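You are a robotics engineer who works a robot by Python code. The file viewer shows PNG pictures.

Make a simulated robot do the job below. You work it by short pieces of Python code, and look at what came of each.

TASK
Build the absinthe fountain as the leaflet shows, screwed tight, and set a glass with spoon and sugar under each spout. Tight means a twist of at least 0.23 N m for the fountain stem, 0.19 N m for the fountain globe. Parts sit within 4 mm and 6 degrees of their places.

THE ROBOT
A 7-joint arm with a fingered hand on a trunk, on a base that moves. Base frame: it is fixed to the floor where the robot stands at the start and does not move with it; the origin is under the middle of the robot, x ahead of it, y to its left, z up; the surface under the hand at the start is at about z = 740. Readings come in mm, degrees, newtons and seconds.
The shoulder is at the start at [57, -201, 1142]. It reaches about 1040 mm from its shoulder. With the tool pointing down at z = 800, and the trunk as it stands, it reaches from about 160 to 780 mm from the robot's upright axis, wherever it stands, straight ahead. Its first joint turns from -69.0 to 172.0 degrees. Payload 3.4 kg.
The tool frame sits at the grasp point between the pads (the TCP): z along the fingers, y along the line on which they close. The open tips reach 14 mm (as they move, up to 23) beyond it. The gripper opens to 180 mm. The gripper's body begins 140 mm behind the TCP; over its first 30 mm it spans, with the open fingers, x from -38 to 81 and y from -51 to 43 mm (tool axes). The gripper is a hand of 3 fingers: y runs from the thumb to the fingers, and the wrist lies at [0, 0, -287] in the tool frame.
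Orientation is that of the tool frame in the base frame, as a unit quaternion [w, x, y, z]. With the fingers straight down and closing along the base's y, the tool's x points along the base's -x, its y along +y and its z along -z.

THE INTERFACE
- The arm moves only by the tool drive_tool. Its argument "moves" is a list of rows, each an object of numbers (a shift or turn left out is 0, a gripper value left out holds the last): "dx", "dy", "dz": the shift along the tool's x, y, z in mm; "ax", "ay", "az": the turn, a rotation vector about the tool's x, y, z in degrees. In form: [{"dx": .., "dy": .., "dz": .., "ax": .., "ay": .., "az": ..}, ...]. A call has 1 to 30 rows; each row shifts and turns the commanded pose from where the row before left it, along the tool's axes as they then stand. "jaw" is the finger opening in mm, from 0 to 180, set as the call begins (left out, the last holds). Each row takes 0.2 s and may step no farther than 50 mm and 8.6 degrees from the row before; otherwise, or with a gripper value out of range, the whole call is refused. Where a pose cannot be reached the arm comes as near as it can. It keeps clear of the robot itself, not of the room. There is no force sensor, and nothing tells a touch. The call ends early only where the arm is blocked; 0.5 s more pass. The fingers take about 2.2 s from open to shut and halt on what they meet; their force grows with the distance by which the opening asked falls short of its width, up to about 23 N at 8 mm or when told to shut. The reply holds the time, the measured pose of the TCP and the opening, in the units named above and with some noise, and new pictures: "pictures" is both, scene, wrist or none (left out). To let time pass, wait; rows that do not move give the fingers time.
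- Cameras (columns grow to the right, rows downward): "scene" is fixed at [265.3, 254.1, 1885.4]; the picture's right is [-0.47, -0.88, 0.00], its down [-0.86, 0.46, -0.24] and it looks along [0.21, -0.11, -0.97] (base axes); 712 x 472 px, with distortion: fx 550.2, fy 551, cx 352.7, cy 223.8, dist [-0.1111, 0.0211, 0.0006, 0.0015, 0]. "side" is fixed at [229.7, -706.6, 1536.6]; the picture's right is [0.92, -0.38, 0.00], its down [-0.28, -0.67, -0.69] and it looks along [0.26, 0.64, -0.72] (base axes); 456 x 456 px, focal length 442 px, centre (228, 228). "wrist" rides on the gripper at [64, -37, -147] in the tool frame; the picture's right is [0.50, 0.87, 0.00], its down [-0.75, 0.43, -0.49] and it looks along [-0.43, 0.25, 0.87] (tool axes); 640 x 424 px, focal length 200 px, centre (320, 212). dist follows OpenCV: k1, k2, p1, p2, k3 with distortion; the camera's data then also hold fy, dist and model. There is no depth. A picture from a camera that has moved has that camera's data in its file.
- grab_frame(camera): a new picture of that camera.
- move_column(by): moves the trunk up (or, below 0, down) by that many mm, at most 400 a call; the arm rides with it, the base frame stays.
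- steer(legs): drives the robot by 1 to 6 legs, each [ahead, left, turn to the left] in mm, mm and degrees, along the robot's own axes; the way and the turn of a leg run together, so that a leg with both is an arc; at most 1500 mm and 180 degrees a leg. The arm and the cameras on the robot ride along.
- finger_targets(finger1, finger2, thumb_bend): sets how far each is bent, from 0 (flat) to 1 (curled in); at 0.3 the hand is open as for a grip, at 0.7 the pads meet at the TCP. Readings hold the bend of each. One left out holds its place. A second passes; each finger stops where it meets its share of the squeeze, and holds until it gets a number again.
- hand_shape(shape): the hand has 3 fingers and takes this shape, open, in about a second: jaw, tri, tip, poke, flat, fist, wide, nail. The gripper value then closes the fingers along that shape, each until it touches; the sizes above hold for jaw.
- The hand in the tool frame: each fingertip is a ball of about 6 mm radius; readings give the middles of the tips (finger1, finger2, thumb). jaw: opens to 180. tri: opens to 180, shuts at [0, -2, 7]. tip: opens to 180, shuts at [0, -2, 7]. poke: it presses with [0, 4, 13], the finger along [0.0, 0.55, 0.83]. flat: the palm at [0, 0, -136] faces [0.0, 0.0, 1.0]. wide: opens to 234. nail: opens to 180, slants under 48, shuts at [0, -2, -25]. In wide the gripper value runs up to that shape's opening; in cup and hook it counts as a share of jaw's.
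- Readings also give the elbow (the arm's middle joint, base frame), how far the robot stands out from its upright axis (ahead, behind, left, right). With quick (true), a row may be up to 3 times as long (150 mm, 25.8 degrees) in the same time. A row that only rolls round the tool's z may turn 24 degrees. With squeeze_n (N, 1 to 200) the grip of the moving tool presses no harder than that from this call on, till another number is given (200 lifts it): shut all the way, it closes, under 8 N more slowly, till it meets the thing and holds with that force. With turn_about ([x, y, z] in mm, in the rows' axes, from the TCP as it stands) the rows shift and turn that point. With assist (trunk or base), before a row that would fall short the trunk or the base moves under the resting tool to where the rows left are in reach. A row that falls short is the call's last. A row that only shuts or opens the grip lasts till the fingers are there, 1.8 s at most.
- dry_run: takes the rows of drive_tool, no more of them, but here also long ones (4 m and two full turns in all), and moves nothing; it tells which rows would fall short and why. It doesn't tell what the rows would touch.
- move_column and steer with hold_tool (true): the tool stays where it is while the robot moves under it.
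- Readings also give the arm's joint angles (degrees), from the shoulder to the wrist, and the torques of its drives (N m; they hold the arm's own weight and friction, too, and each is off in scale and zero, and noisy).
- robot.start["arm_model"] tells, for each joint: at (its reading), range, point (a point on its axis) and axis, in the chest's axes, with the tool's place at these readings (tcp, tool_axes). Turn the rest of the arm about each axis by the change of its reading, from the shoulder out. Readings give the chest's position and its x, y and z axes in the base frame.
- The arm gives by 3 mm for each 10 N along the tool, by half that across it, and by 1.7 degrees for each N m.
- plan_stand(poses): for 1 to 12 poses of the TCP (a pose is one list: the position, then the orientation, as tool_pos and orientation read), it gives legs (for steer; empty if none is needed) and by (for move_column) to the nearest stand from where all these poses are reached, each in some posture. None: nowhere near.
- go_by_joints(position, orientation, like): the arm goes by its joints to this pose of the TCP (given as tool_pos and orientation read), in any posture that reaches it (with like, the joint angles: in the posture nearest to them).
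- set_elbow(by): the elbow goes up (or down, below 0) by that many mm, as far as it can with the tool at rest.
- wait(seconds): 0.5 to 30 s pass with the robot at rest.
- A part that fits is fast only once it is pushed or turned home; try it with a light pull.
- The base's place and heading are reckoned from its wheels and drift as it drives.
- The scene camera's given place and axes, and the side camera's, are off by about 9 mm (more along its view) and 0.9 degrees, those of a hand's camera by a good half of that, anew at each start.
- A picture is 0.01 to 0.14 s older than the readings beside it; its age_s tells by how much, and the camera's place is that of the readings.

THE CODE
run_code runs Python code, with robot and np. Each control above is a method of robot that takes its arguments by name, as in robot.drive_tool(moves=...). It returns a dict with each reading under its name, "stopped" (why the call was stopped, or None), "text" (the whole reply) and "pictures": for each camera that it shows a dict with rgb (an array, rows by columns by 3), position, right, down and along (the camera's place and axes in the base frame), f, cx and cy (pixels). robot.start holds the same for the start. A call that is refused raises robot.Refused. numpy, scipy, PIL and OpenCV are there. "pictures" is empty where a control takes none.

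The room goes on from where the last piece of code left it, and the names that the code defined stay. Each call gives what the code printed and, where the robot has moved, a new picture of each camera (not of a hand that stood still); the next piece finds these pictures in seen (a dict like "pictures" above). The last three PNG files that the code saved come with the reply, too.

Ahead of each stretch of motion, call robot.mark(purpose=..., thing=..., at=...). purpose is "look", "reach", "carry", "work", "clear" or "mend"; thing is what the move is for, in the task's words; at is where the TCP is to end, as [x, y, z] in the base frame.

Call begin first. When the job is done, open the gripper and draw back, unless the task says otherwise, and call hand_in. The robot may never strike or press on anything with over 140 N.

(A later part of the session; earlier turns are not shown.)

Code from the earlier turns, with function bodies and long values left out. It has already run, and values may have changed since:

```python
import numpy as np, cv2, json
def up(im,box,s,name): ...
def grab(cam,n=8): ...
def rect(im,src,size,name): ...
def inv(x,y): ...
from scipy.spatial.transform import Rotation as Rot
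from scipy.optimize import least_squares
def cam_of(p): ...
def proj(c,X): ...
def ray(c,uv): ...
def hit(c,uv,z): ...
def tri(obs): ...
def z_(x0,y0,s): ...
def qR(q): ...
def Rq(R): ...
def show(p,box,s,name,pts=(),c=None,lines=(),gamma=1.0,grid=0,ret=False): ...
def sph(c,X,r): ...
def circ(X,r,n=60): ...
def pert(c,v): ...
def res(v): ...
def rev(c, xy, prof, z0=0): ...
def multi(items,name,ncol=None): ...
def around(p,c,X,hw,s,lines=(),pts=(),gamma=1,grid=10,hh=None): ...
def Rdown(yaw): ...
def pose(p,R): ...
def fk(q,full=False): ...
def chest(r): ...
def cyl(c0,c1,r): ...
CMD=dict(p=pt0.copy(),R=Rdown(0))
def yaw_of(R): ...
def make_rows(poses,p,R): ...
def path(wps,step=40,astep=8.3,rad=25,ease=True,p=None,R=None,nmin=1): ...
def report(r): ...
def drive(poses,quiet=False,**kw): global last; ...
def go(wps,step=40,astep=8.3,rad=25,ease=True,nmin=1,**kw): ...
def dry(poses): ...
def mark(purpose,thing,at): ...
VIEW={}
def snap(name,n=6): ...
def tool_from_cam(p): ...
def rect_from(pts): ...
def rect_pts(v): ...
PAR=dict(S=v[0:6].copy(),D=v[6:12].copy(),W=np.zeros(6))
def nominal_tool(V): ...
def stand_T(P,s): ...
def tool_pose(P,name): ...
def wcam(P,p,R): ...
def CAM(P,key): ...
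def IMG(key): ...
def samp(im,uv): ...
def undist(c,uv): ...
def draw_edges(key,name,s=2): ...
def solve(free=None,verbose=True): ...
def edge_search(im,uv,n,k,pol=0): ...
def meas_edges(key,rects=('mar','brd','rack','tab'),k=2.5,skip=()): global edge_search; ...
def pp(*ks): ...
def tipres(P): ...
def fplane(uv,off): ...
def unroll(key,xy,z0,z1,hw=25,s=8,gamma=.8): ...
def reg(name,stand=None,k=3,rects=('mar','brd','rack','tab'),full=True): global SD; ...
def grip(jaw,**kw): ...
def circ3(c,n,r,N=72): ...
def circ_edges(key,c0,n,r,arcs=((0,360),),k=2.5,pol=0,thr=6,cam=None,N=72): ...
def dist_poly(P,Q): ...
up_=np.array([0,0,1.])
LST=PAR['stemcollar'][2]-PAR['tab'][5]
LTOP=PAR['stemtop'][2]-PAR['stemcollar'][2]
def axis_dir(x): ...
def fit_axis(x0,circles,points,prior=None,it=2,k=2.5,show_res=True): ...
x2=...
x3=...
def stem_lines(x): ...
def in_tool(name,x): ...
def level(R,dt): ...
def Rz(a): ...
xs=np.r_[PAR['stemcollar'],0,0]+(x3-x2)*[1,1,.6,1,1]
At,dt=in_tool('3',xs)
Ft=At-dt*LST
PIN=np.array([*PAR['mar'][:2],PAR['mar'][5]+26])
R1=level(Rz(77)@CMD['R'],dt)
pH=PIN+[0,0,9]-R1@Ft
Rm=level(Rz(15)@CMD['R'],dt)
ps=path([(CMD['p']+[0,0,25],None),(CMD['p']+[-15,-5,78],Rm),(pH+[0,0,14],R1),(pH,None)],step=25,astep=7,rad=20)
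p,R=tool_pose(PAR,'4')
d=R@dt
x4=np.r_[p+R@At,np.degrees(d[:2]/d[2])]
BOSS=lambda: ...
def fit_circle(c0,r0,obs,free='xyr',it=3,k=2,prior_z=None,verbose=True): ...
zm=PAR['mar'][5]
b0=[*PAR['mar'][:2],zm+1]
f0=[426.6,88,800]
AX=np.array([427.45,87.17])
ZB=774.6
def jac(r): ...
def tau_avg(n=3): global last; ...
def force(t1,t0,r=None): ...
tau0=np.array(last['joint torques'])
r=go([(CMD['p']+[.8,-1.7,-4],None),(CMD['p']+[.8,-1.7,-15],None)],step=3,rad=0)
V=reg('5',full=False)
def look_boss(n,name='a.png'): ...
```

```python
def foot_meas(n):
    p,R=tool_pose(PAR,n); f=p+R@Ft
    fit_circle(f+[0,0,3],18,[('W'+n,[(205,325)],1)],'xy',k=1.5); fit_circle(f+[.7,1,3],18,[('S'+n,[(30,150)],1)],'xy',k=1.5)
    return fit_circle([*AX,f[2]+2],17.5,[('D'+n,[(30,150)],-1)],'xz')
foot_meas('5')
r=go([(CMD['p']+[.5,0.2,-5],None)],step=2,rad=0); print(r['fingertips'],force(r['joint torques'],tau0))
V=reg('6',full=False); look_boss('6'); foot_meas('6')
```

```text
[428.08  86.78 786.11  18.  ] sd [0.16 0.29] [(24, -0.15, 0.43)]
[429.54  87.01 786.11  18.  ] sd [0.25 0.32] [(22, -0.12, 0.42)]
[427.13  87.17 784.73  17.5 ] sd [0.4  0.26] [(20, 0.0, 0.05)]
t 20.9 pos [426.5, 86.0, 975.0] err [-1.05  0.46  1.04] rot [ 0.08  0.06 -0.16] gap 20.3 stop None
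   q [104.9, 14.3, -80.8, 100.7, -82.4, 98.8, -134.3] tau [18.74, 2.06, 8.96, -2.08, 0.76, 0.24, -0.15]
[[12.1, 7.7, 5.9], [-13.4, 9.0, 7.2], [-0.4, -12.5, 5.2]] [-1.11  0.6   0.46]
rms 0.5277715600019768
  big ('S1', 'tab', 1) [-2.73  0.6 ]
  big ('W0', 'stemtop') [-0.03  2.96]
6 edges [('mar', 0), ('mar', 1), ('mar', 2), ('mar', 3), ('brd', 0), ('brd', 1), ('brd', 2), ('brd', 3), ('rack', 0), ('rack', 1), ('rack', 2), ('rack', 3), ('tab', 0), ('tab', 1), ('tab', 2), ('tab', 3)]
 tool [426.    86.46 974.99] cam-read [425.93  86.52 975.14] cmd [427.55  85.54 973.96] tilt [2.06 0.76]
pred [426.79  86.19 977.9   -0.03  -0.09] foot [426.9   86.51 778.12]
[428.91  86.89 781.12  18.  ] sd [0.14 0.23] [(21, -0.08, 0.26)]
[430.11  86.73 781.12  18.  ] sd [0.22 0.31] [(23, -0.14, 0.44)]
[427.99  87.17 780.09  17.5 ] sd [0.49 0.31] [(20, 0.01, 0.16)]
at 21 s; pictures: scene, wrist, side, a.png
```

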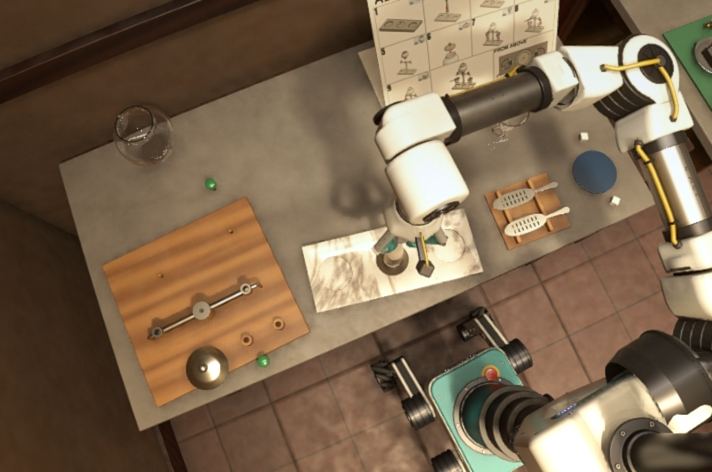

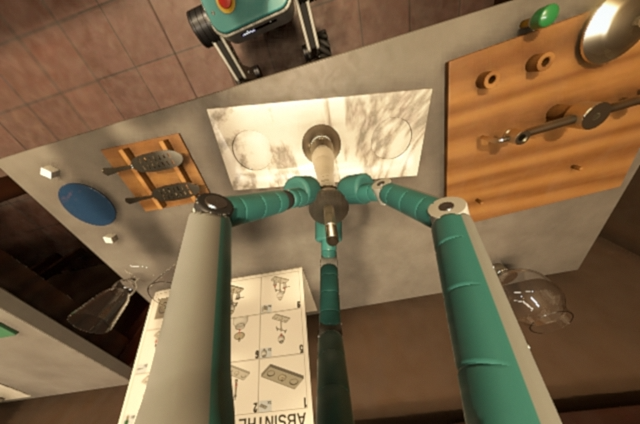

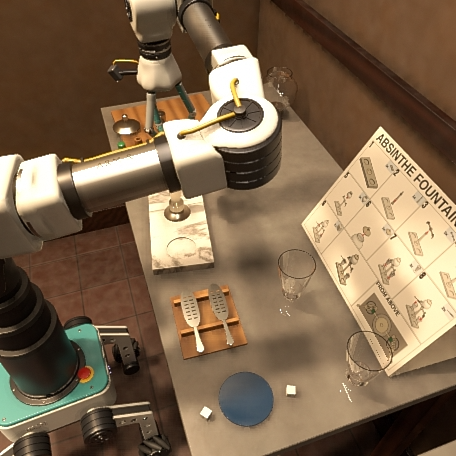

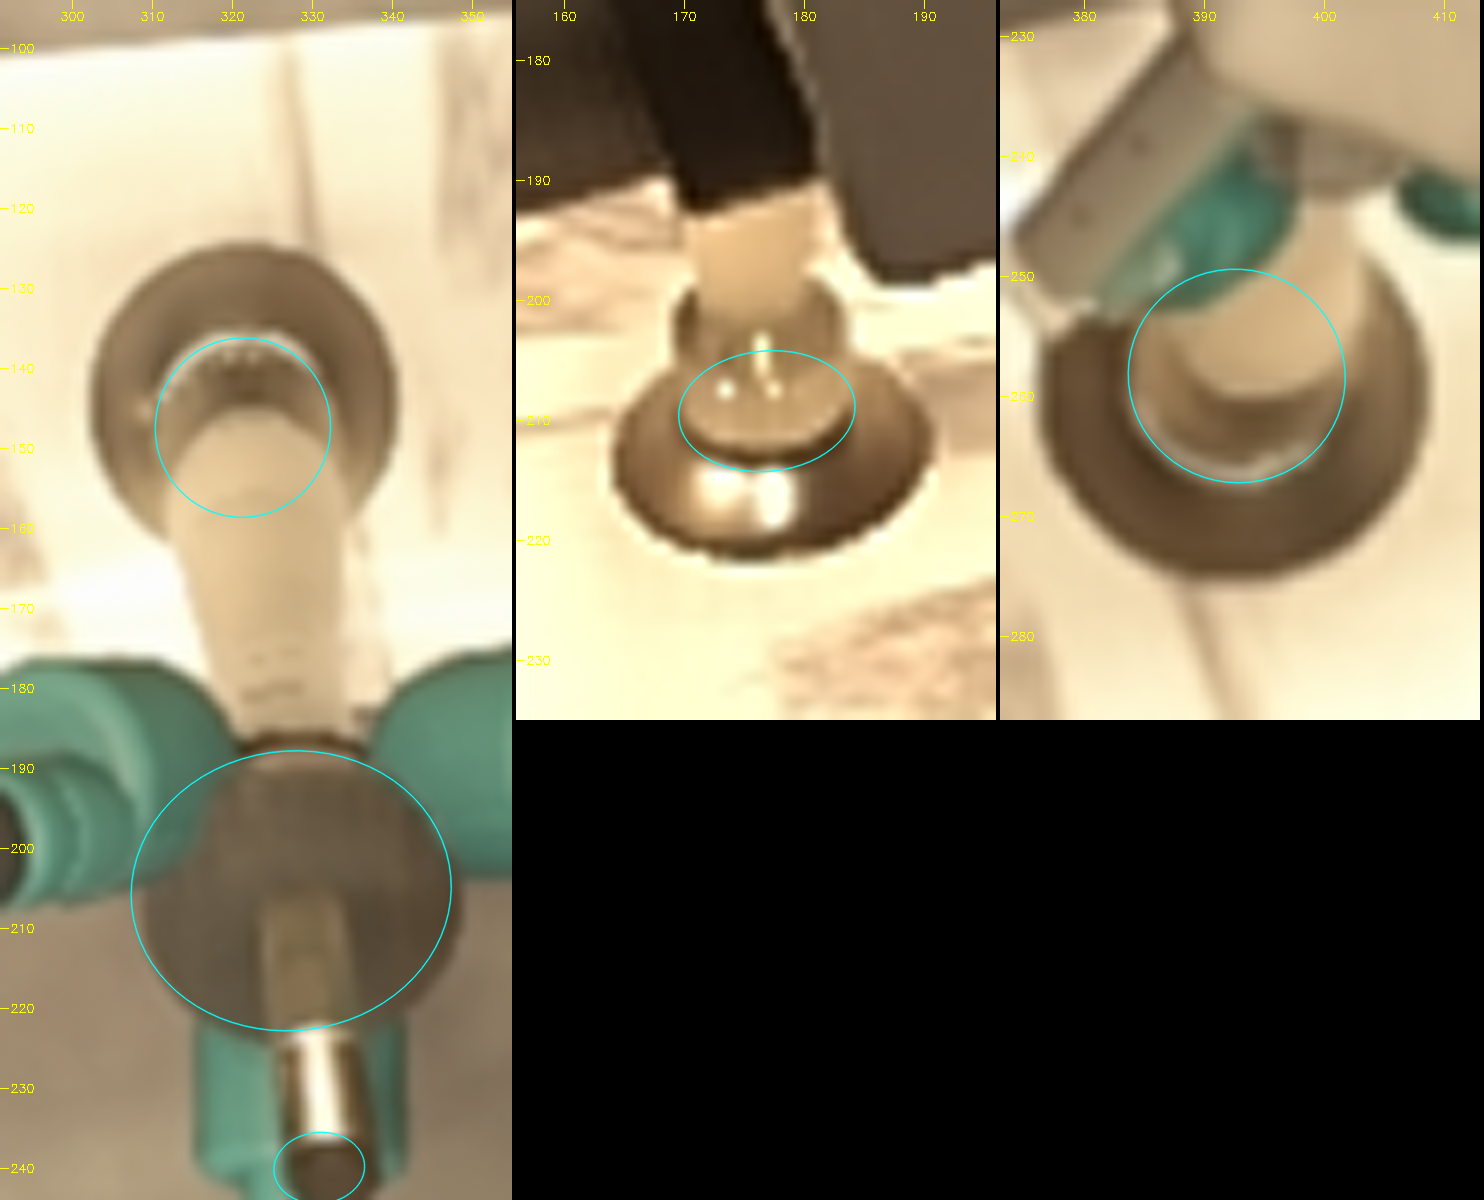

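```python
r=go([(CMD['p']+[0,0.2,-3],None)],step=1.5,rad=0); print(r['fingertips'],force(r['joint torques'],tau0))
V=reg('7',full=False); look_boss('7'); foot_meas('7')
```

```text
t 21.9 pos [426.7, 86.3, 974.7] err [-0.85  0.56  3.74] rot [ 0.08  0.06 -0.16] gap 20.5 stop None
   q [104.8, 14.2, -80.8, 100.5, -82.5, 98.7, -134.5] tau [15.47, 1.26, 6.56, -2.33, -0.25, -0.17, -0.04]
[[12.1, 7.7, 5.9], [-12.8, 10.1, 6.7], [-0.4, -12.5, 5.2]] [-3.01 -0.88  8.91]
rms 0.5189629004345205
  big ('S1', 'tab', 1) [-2.73  0.6 ]
  big ('W0', 'stemtop') [-0.03  2.96]
7 edges [('mar', 0), ('mar', 1), ('mar', 2), ('mar', 3), ('brd', 0), ('brd', 1), ('brd', 2), ('brd', 3), ('rack', 0), ('rack', 1), ('rack', 2), ('rack', 3), ('tab', 0), ('tab', 1), ('tab', 2), ('tab', 3)]
 tool [426.19  86.77 974.71] cam-read [426.05  86.86 974.9 ] cmd [427.55  85.74 970.96] tilt [2.03 0.78]
pred [426.98  86.51 977.62  -0.01  -0.11] foot [427.    86.88 777.84]
[429.32  86.8  780.84  18.  ] sd [0.18 0.24] [(18, -0.16, 0.48)]
[430.17  86.7  780.84  18.  ] sd [0.22 0.31] [(23, -0.14, 0.46)]
[427.99  87.17 780.08  17.5 ] sd [0.51 0.31] [(20, 0.01, 0.15)]
at 22 s; pictures: scene, wrist, side, a.png
```

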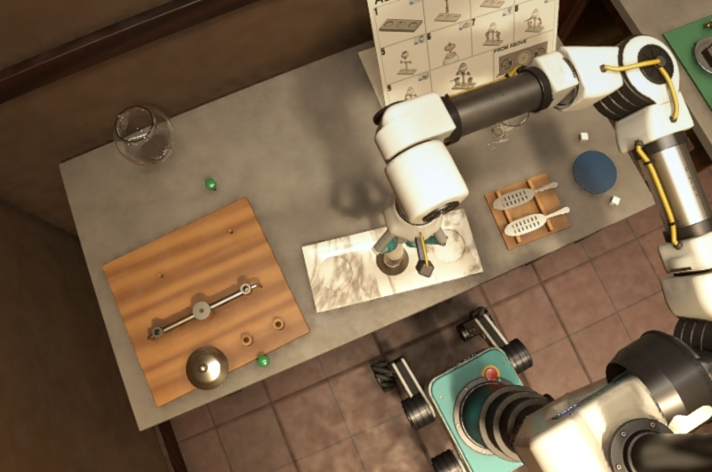

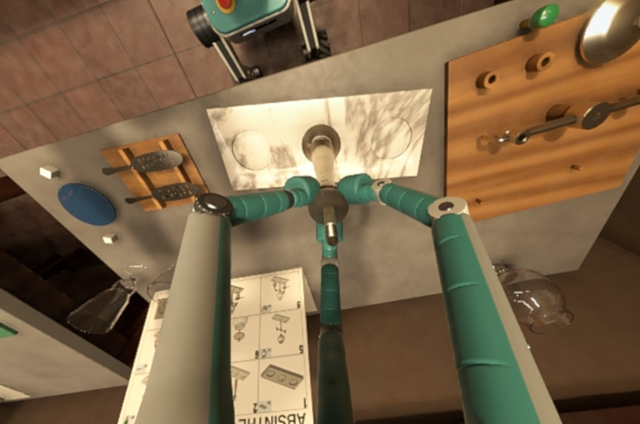

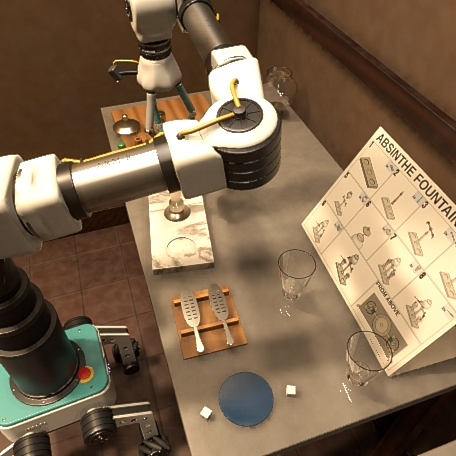

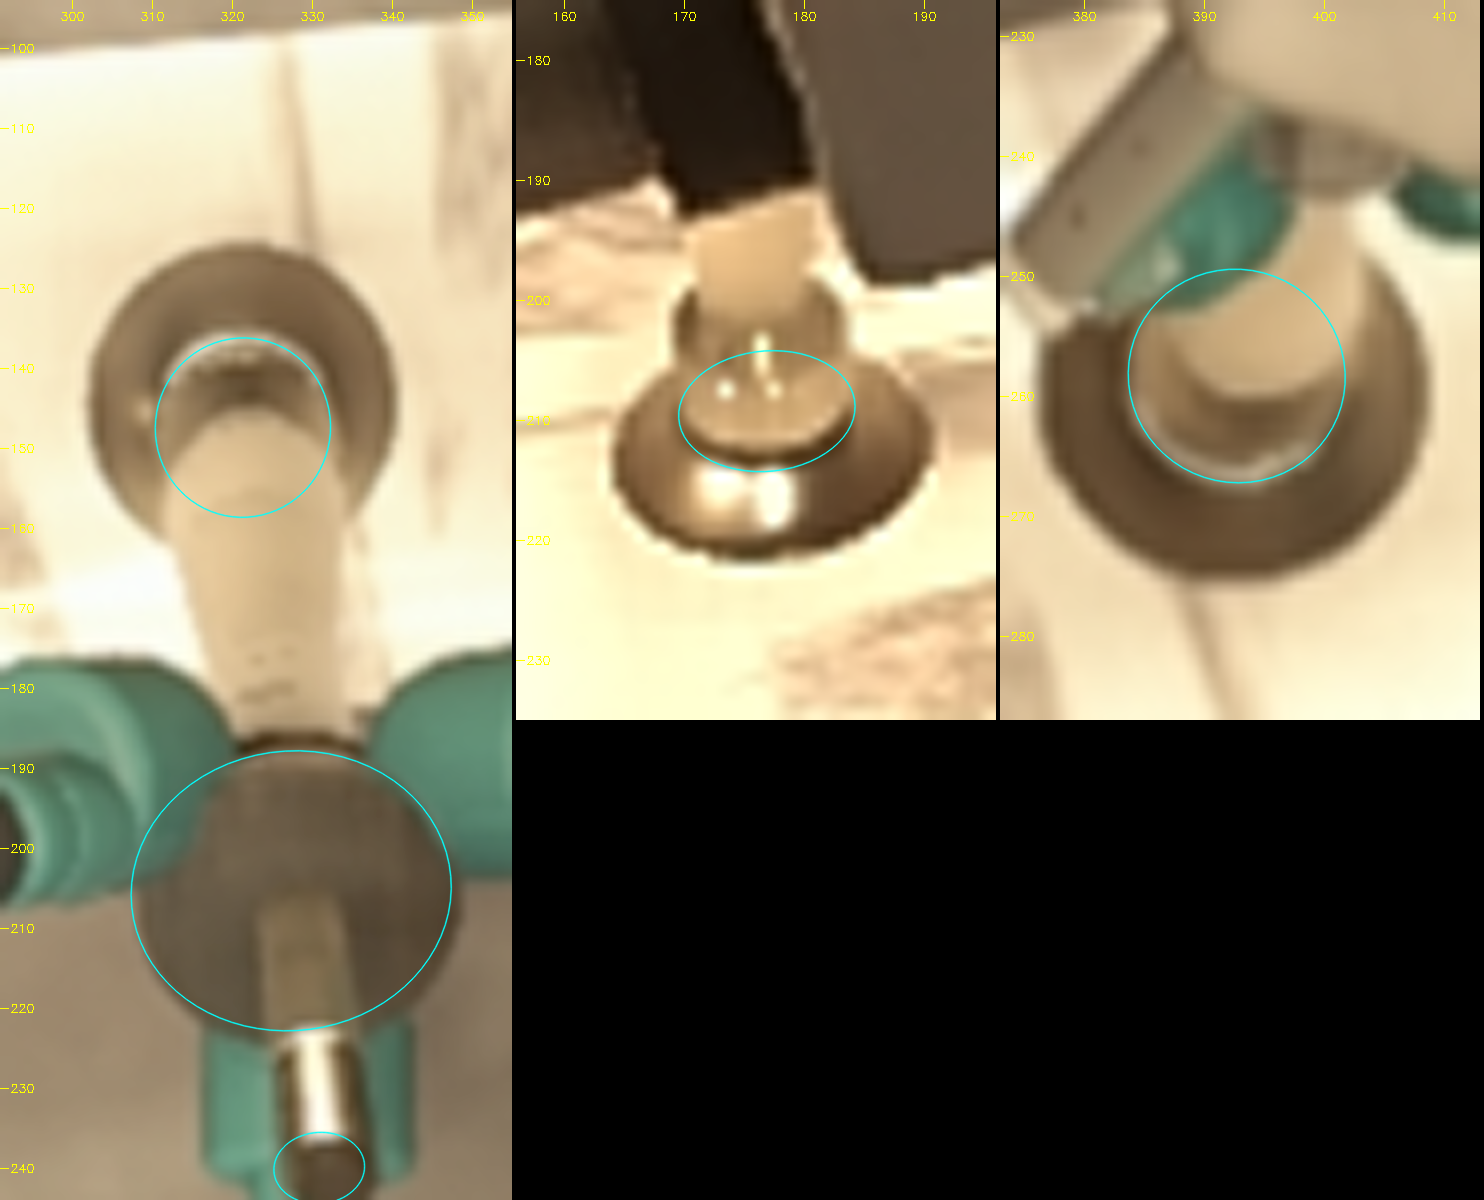

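```python
def screw_path(ang,dz=0,pivot=None,astep=8.3,ease=True):
    """clockwise from above by ang about the vertical through pivot (tool frame)"""
    p,R=CMD['p'],CMD['R']; c=p+R@(np.zeros(3) if pivot is None else pivot)
    n=int(np.ceil(abs(ang)/astep+(1 if ease and abs(ang)>astep else 0))); w=np.ones(n)
    if ease and n>=3: w[0]=w[-1]=.5
    return [(c+Rz(-ang*u)@(p-c)+[0,0,dz*u],Rz(-ang*u)@R) for u in np.cumsum(w)/w.sum()]
mark('work','fountain stem',CMD['p'])
r=drive(screw_path(145,0,At)); print(r['fingertips'],force(r['joint torques'],tau0))
V=reg('8',full=False); look_boss('8'); foot_meas('8')
```

```text
t 26.2 pos [429.5, 88.0, 974.1] err [0.37 2.28 3.14] rot [ 0.11 -0.17  0.14] gap 21.2 stop None
   q [111.6, 13.3, -89.3, 96.5, -74.7, 94.1, 6.6] tau [16.87, 1.57, 6.33, -1.41, 1.56, 0.08, 0.16]
[[11.1, 8.5, 5.9], [-13.3, 9.0, 6.1], [-0.4, -12.5, 5.2]] [ 2.26 -0.05  4.09]
rms 0.5272756281624831
  big ('S1', 'tab', 1) [-2.73  0.6 ]
  big ('W0', 'stemtop') [-0.03  2.96]
8 edges [('mar', 0), ('mar', 1), ('mar', 2), ('mar', 3), ('brd', 0), ('brd', 1), ('rack', 1), ('rack', 2), ('rack', 3), ('tab', 0), ('tab', 1)]
 tool [428.31  88.05 974.24] cam-read [429.5   87.43 974.18] cmd [429.13  85.72 970.96] tilt [-1.2  -1.57]
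pred [427.51  87.8  977.16  -0.07  -0.16] foot [427.76  88.34 777.37]
[426.    86.56 780.37  18.  ] sd [0.15 0.21] [(24, -0.05, 0.25)]
[430.3   86.85 780.37  18.  ] sd [0.22 0.34] [(24, -0.16, 0.47)]
[428.16  87.17 779.58  17.5 ] sd [0.42 0.27] [(20, 0.01, 0.09)]
at 26 s; pictures: scene, wrist, side, a.png
```

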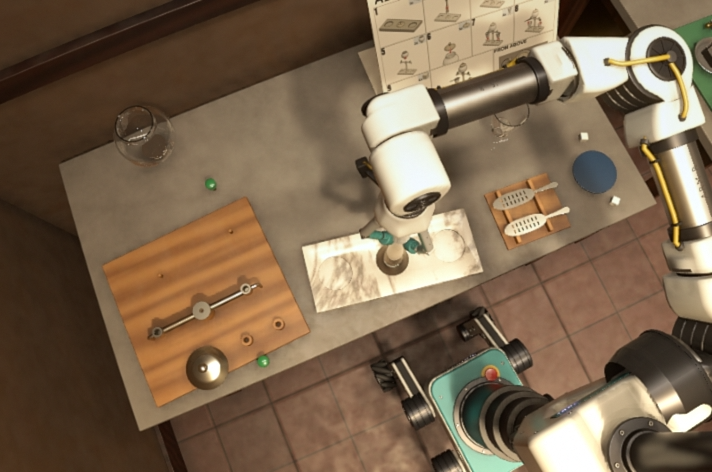

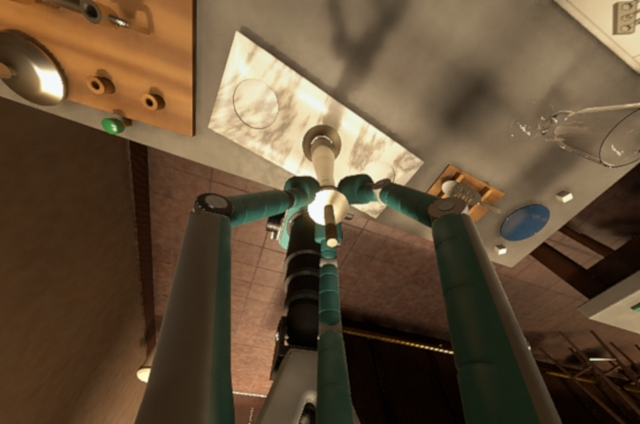

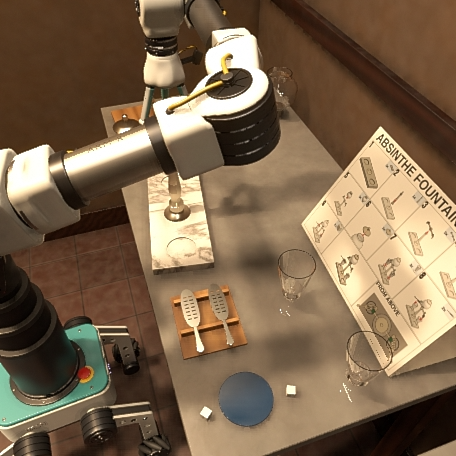

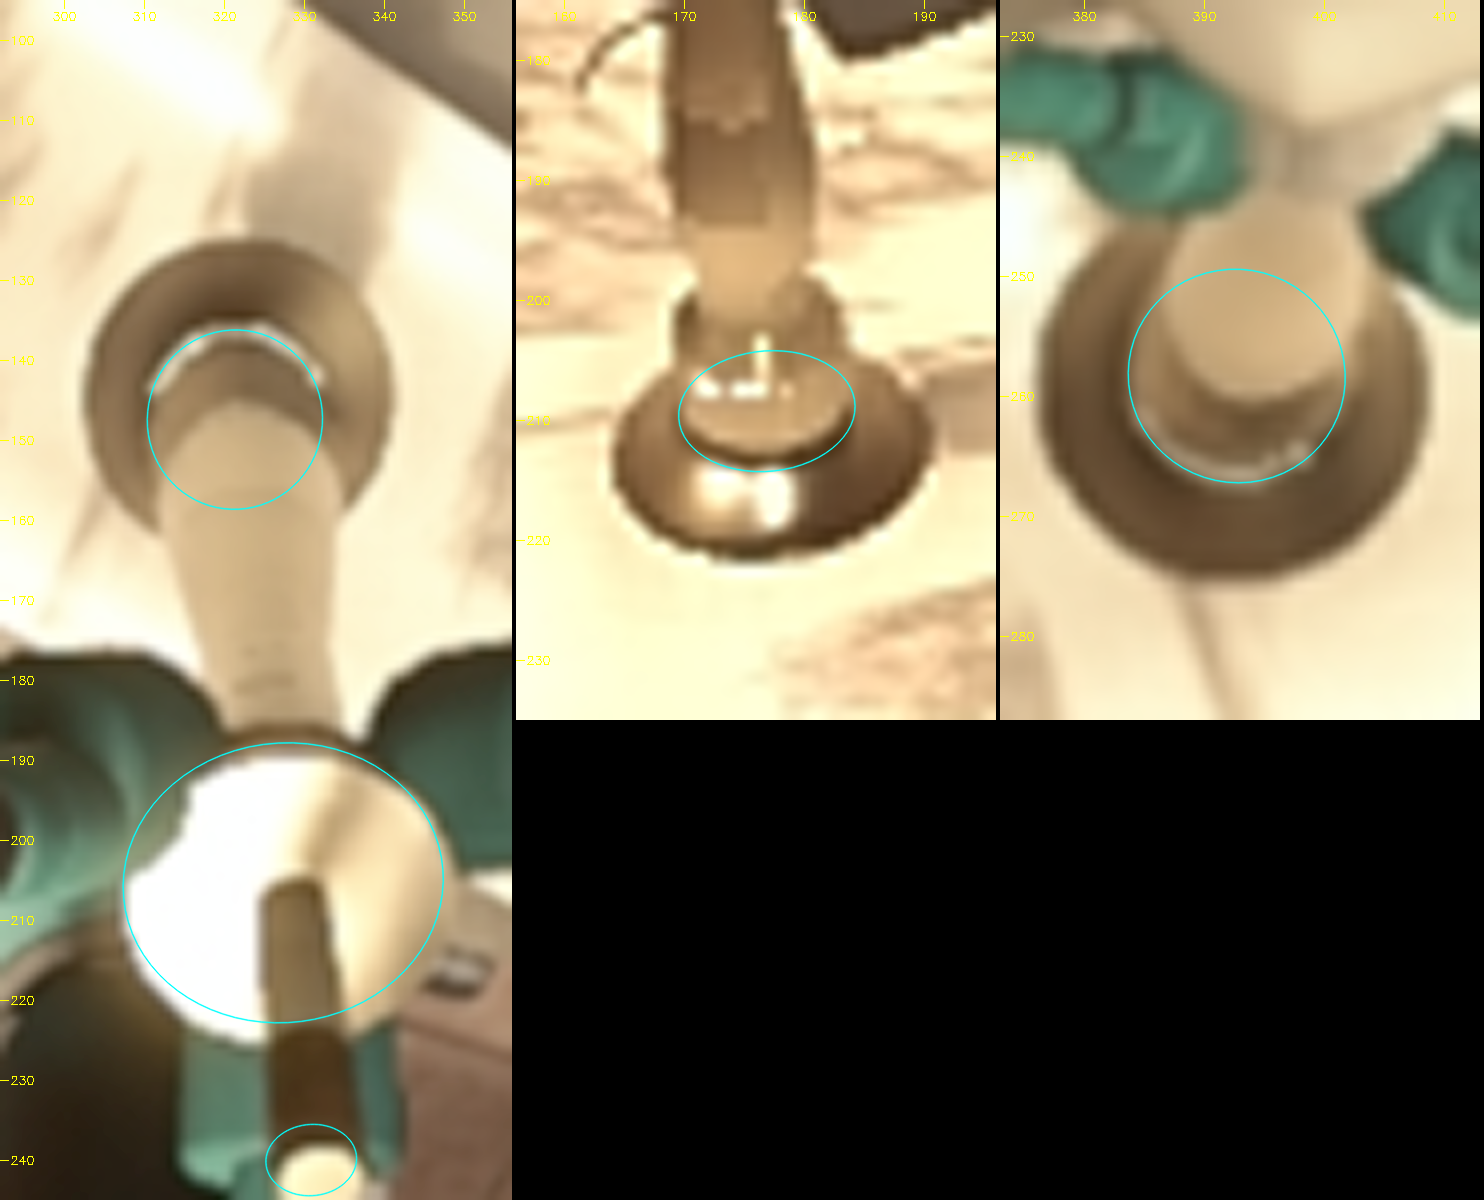

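```python
r=drive(screw_path(156,0,At)); print(r['fingertips'],force(r['joint torques'],tau0)); print(r['text'])
V=reg('9',full=False); look_boss('9'); foot_meas('9')
```

```text
t 30.6 pos [425.9, 85.2, 973.5] err [-1.81  0.26  2.54] rot [-0.56  0.16 -0.22] gap 21.2 stop None
   q [127.1, 15.2, -104.4, 101.0, -63.2, 78.0, 159.0] tau [16.38, 1.56, 6.69, -3.67, 0.96, -0.33, -0.02]
[[11.1, 8.5, 5.9], [-13.3, 9.0, 6.1], [-0.4, -12.5, 5.2]] [-1.07 -1.35  1.68]
clock: 30.6
tool_pos: [425.9, 85.2, 973.5]
orientation: [0.004, -0.094, 0.996, 0.013]
finger_gap: 21.2
shape: jaw
bend: [0.67, 0.66, 0.66]
fingertips: [[11.1, 8.5, 5.9], [-13.3, 9.0, 6.1], [-0.4, -12.5, 5.2]]
joint angles: [127.1, 15.2, -104.4, 101.0, -63.2, 78.0, 159.0]
joint torques: [16.38, 1.56, 6.69, -3.67, 0.96, -0.33, -0.02]
elbow: [394.4, -271.2, 1312.2]
joints allow a turn about the tool's z of: [50.0, -330.0]
trunk travel left (down, up): [-254.0, 288.0]
robot x, y, heading: [-0.5, 2.4, 0.0]
stands out: [534.0, 255.0, 237.0, 341.0]
chest position: [43.5, -2.6, 1135.6]
chest axes: [[0.9906, 0.0004, -0.137], [0.0, 1.0, 0.0028], [0.137, -0.0028, 0.9906]]
rms 0.5291994786379863
  big ('S1', 'tab', 1) [-2.73  0.6 ]
  big ('W0', 'stemtop') [-0.03  2.96]
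9 edges [('mar', 0), ('mar', 1), ('mar', 2), ('mar', 3), ('brd', 1), ('brd', 2), ('brd', 3), ('rack', 2), ('rack', 3), ('tab', 0), ('tab', 2), ('tab', 3)]
 tool [426.79  86.28 973.74] cam-read [427.04  85.5  975.02] cmd [427.71  84.94 970.96] tilt [0.26 1.78]
pred [427.43  86.84 976.65   0.21   0.3 ] foot [426.68  85.78 776.87]
[429.15  87.75 779.87  18.  ] sd [0.19 0.22] [(20, -0.03, 0.18)]
[430.37  86.81 779.87  18.  ] sd [0.23 0.35] [(24, -0.19, 0.55)]
[428.7   87.17 778.68  17.5 ] sd [0.46 0.28] [(20, 0.01, 0.13)]
at 31 s; pictures: scene, wrist, side, a.png
```

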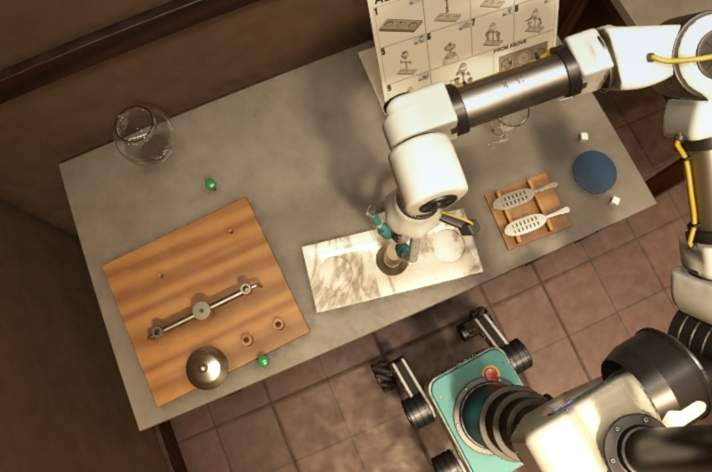

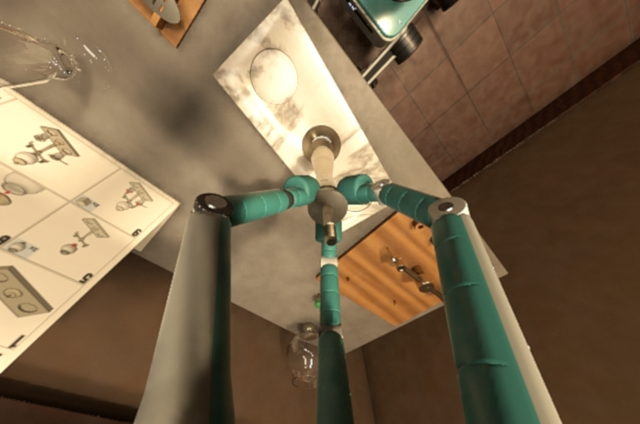

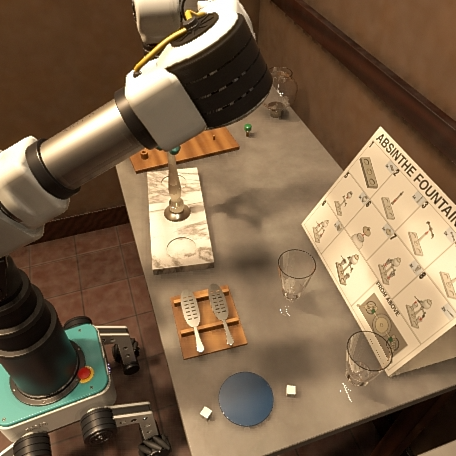

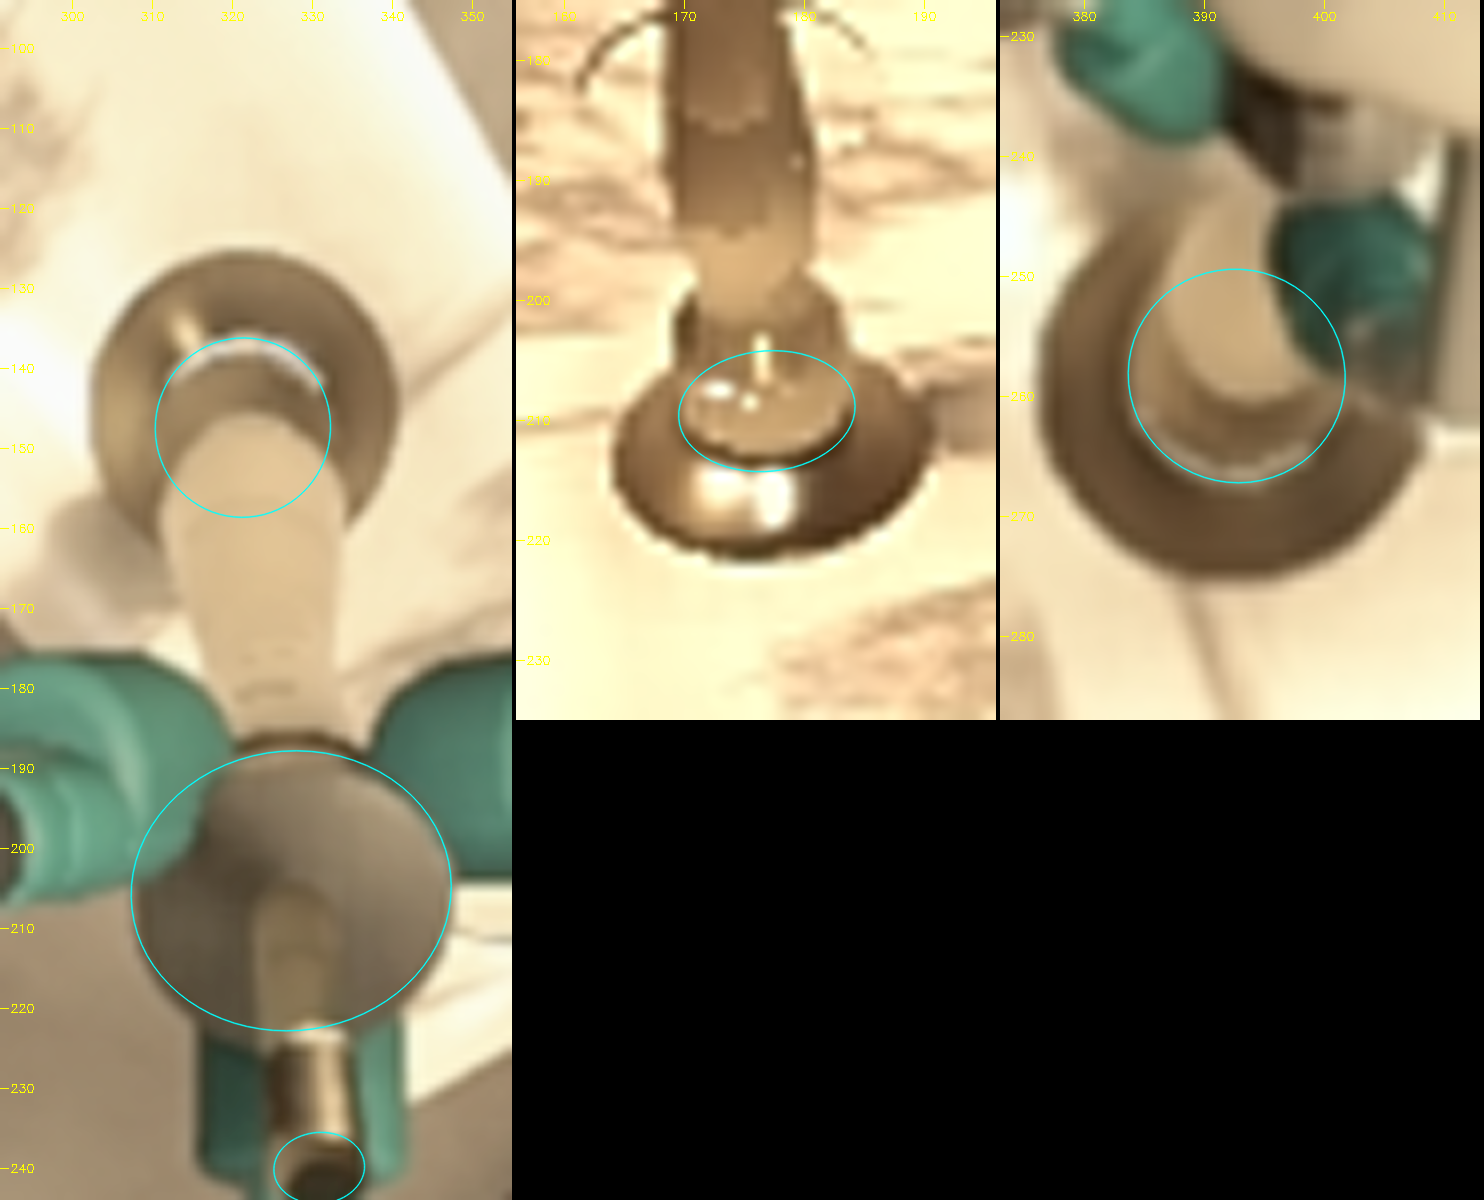

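```python
_mr=make_rows
def make_rows(poses,p,R): return [{k:round(v,4)+0. for k,v in r.items()} for r in _mr(poses,p,R)]
def roll_path(ang,p,R,astep=23.5):
    n=int(np.ceil(abs(ang)/astep+(1 if abs(ang)>astep else 0))); w=np.ones(n)
    if n>=3: w[0]=w[-1]=.5
    return [(p,R@Rz(ang*u)) for u in np.cumsum(w)/w.sum()]
pS=np.array([428.4,86.0,972.6]); R0=Rdown(yaw_of(CMD['R']))
mark('work','fountain stem',pS)
ps=[(CMD['p'],CMD['R']),(pS,R0)]+roll_path(-315,pS,R0)
r=drive(ps,jaw=46); print(r['text'])
V=reg('10',full=False)
L=[circ([*AX,976.6],16),circ([*AX,976.6+LTOP],3.5)]
multi([around(V['W'],CAM(PAR,'W10'),PIN+[0,0,100],40,8,L,gamma=.8,hh=75)]+[around(V[k],CAM(PAR,k+'10'),PIN,20,12,[circ([*AX,ZB],18.4)],hh=30) for k in 'D'],'a.png')
```

```text
t 35.4 pos [426.3, 88.0, 974.1] err [-2.1  2.   1.5] rot [ 0.29  0.15 -0.06] gap 45.0 stop None
   q [106.4, 13.6, -81.0, 98.5, -79.8, 99.5, -149.5] tau [18.56, 0.88, 7.64, -2.11, 0.81, 0.14, 0.22]
clock: 35.4
tool_pos: [426.3, 88.0, 974.1]
orientation: [-0.002, 0.293, 0.956, 0.002]
finger_gap: 45.0
shape: jaw
bend: [0.6, 0.6, 0.6]
fingertips: [[25.4, 15.2, 7.2], [-25.2, 14.6, 6.3], [0.0, -28.6, 7.2]]
joint angles: [106.4, 13.6, -81.0, 98.5, -79.8, 99.5, -149.5]
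joint torques: [18.56, 0.88, 7.64, -2.11, 0.81, 0.14, 0.22]
elbow: [439.2, -261.1, 1199.4]
joints allow a turn about the tool's z of: [360.0, -20.0]
trunk travel left (down, up): [-242.0, 301.0]
robot x, y, heading: [-0.5, 2.4, 0.0]
stands out: [540.0, 255.0, 237.0, 326.0]
chest position: [43.9, -1.7, 1136.8]
chest axes: [[0.9908, 0.0003, -0.1356], [0.0, 1.0, 0.0021], [0.1356, -0.002, 0.9908]]
rms 0.5247227395537747
  big ('S1', 'tab', 1) [-2.73  0.6 ]
  big ('W0', 'stemtop') [-0.03  2.96]
10 edges [('mar', 0), ('mar', 1), ('mar', 2), ('mar', 3), ('brd', 0), ('brd', 1), ('brd', 2), ('brd', 3), ('rack', 0), ('rack', 1), ('rack', 2), ('rack', 3), ('tab', 0), ('tab', 1), ('tab', 2), ('tab', 3)]
 tool [427.32  87.98 973.37] cam-read [428.03  87.15 973.53] cmd [428.4  86.  972.6] tilt [-0.13  0.2 ]
at 35 s; pictures: scene, wrist, side, a.png
```

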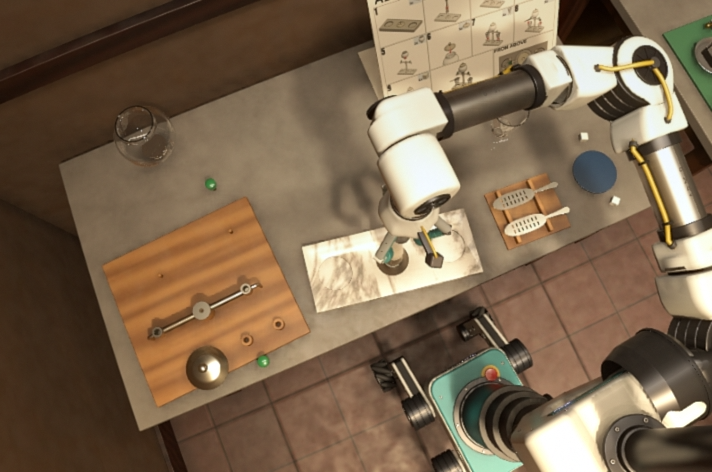

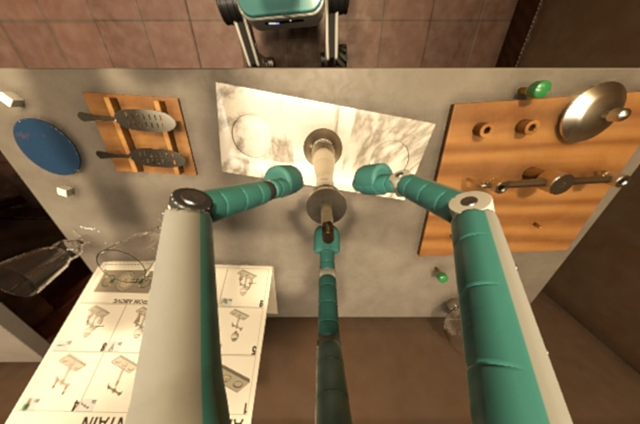

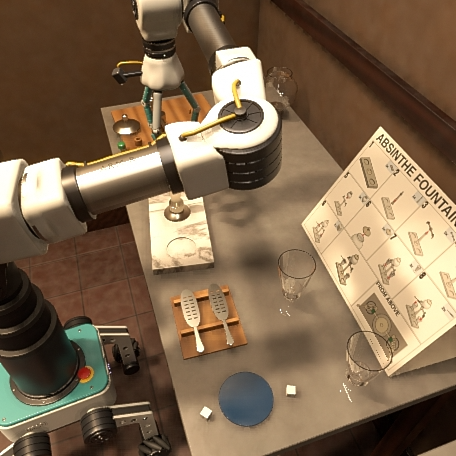

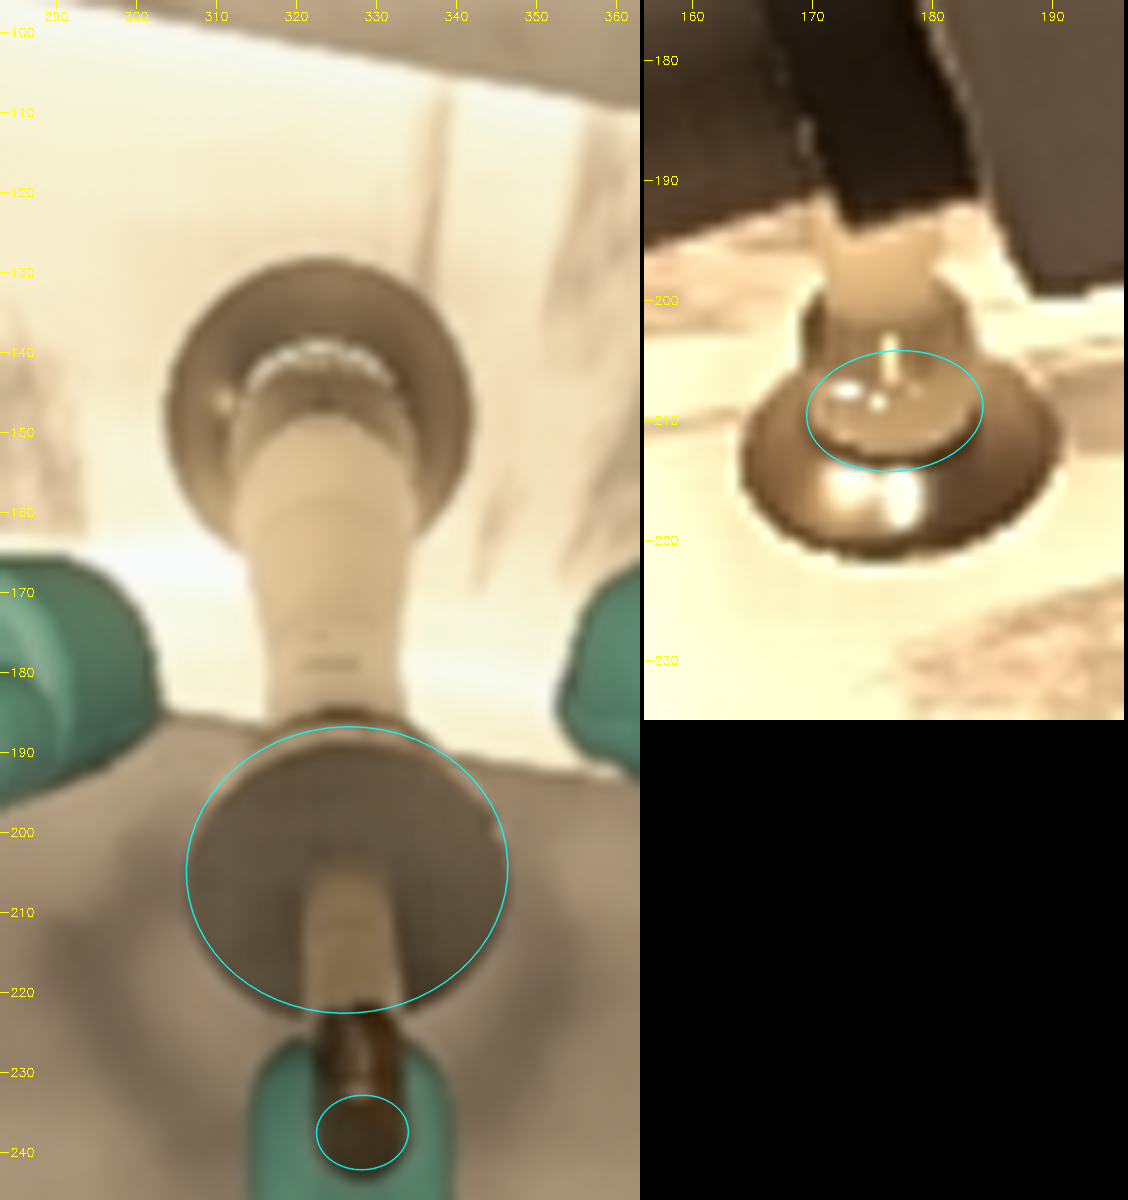

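```python
def twist_state(n=4):
    t=tau_avg(n); R=qR(last['orientation']); Rc=tool_from_cam(robot.grab_frame(camera='wrist')['pictures']['wrist'])[1]
    lag=[np.degrees(Rot.from_matrix(Q.T@CMD['R']).as_rotvec())[2] for Q in (R,Rc)]
    T=np.array(last['fingertips']); az=np.degrees(np.arctan2(T[:,1],T[:,0]))-[30,150,-90]
    print('  tau7 %.3f lag'%t[6],np.array(lag),'tip az',az,az.mean().round(1),'F',force(t,tau0))
r=drive([(CMD['p'],CMD['R'])]+roll_path(155,CMD['p'],CMD['R'],15),jaw=0); twist_state()
V=reg('11',full=False); fit_circle([*AX,778],17.5,[('D11',[(30,150)],-1)],'xz')
multi([show(V['W'],(280,120,375,270),8,None,ret=True,gamma=.8)]+[around(V[k],CAM(PAR,k+'11'),PIN,20,12,[circ([*AX,ZB],18.4)],hh=30) for k in 'D'],'a.png')
```

```text
t 39.6 pos [428.0, 87.7, 972.9] err [-0.4  1.7  0.3] rot [-0.23  0.02  0.07] gap 19.7 stop None
   q [115.2, 14.4, -92.3, 98.6, -72.7, 89.9, 2.9] tau [17.84, 0.29, 8.43, -3.03, 1.64, -0.32, 0.15]
  tau7 0.077 lag [-0.05 -0.14] tip az [ 4.93 -0.96  0.42] 1.5 F [ 1.29 -1.94  0.33]
rms 0.5288558089696247
  big ('S1', 'tab', 1) [-2.73  0.6 ]
  big ('W0', 'stemtop') [-0.03  2.96]
11 edges [('mar', 0), ('mar', 1), ('mar', 2), ('mar', 3), ('brd', 0), ('brd', 1), ('rack', 0), ('rack', 1), ('rack', 2), ('rack', 3), ('tab', 0), ('tab', 1)]
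 tool [427.46  87.17 973.27] cam-read [428.38  86.08 973.71] cmd [428.4  86.  972.6] tilt [-0.05 -0.25]
[428.09  87.17 778.6   17.5 ] sd [0.45 0.28] [(20, 0.01, 0.1)]
at 41 s; pictures: scene, wrist, side, a.png
```

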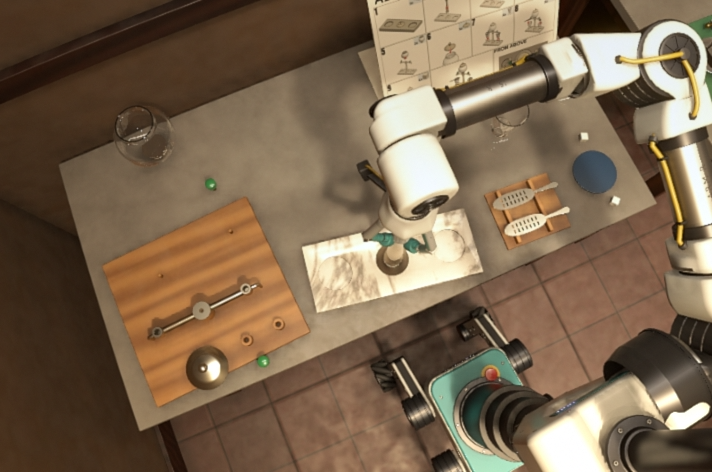

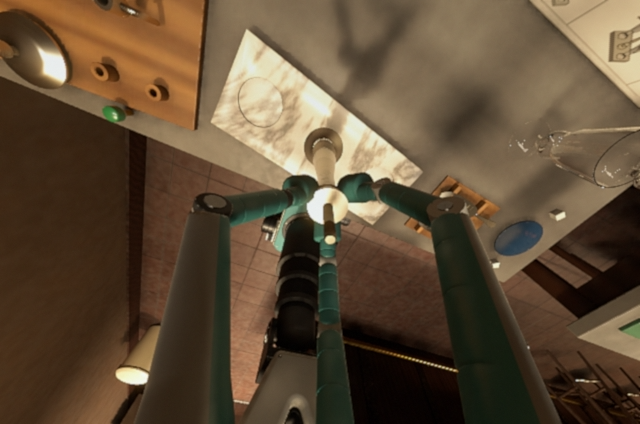

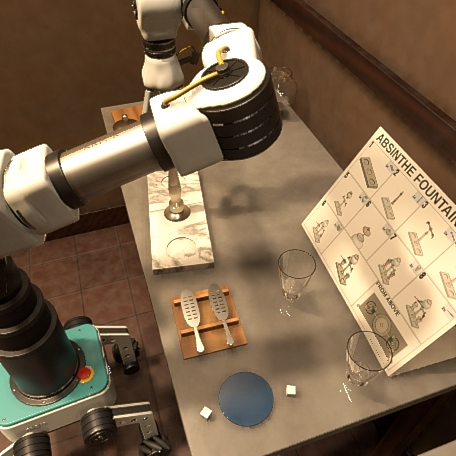

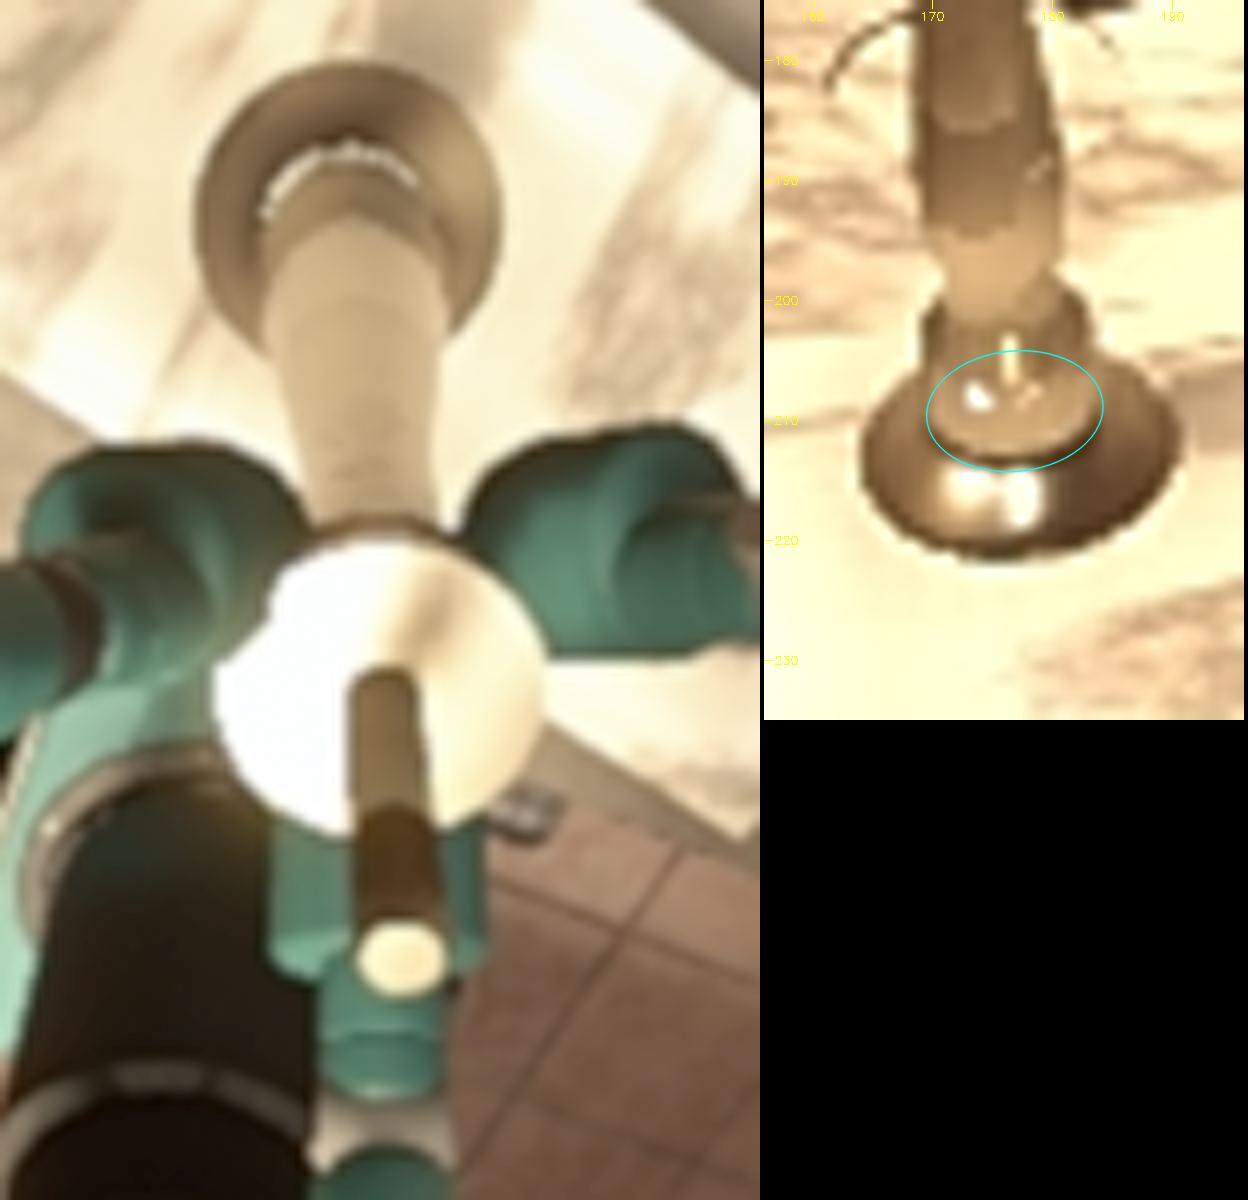

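```python
r=drive(roll_path(155,CMD['p'],CMD['R'],15)); twist_state()
def stem_check(n):
    V=reg(n,full=False); fit_circle([*AX,777.5],17.5,[('D'+n,[(30,150)],-1)],'xz')
    multi([show(V['W'],(280,120,375,270),8,None,ret=True,gamma=.8)]+[around(V[k],CAM(PAR,k+n),PIN,20,14,hh=20) for k in 'D'],'a.png')
stem_check('12')
```

```text
t 44.0 pos [427.1, 86.5, 972.7] err [-1.3  0.5  0.1] rot [-0.16  0.32 -0.  ] gap 20.4 stop None
   q [132.0, 12.8, -109.5, 99.7, -58.2, 75.8, 151.0] tau [16.41, 3.97, 7.37, -4.93, 0.54, -0.29, 0.03]
  tau7 0.010 lag [0.11 0.11] tip az [1.04 1.86 3.03] 2.0 F [-3.87 -0.59 -1.5 ]
rms 0.526248675502312
  big ('S1', 'tab', 1) [-2.73  0.6 ]
  big ('W0', 'stemtop') [-0.03  2.96]
12 edges [('mar', 0), ('mar', 1), ('mar', 2), ('mar', 3), ('brd', 1), ('brd', 2), ('brd', 3), ('rack', 2), ('rack', 3), ('tab', 0), ('tab', 2), ('tab', 3)]
 tool [427.65  87.79 972.64] cam-read [428.67  87.05 972.66] cmd [428.4  86.  972.6] tilt [-0.45  0.06]
[428.58  87.17 778.19  17.5 ] sd [0.47 0.29] [(20, 0.02, 0.15)]
at 45 s; pictures: scene, wrist, side, a.png
```

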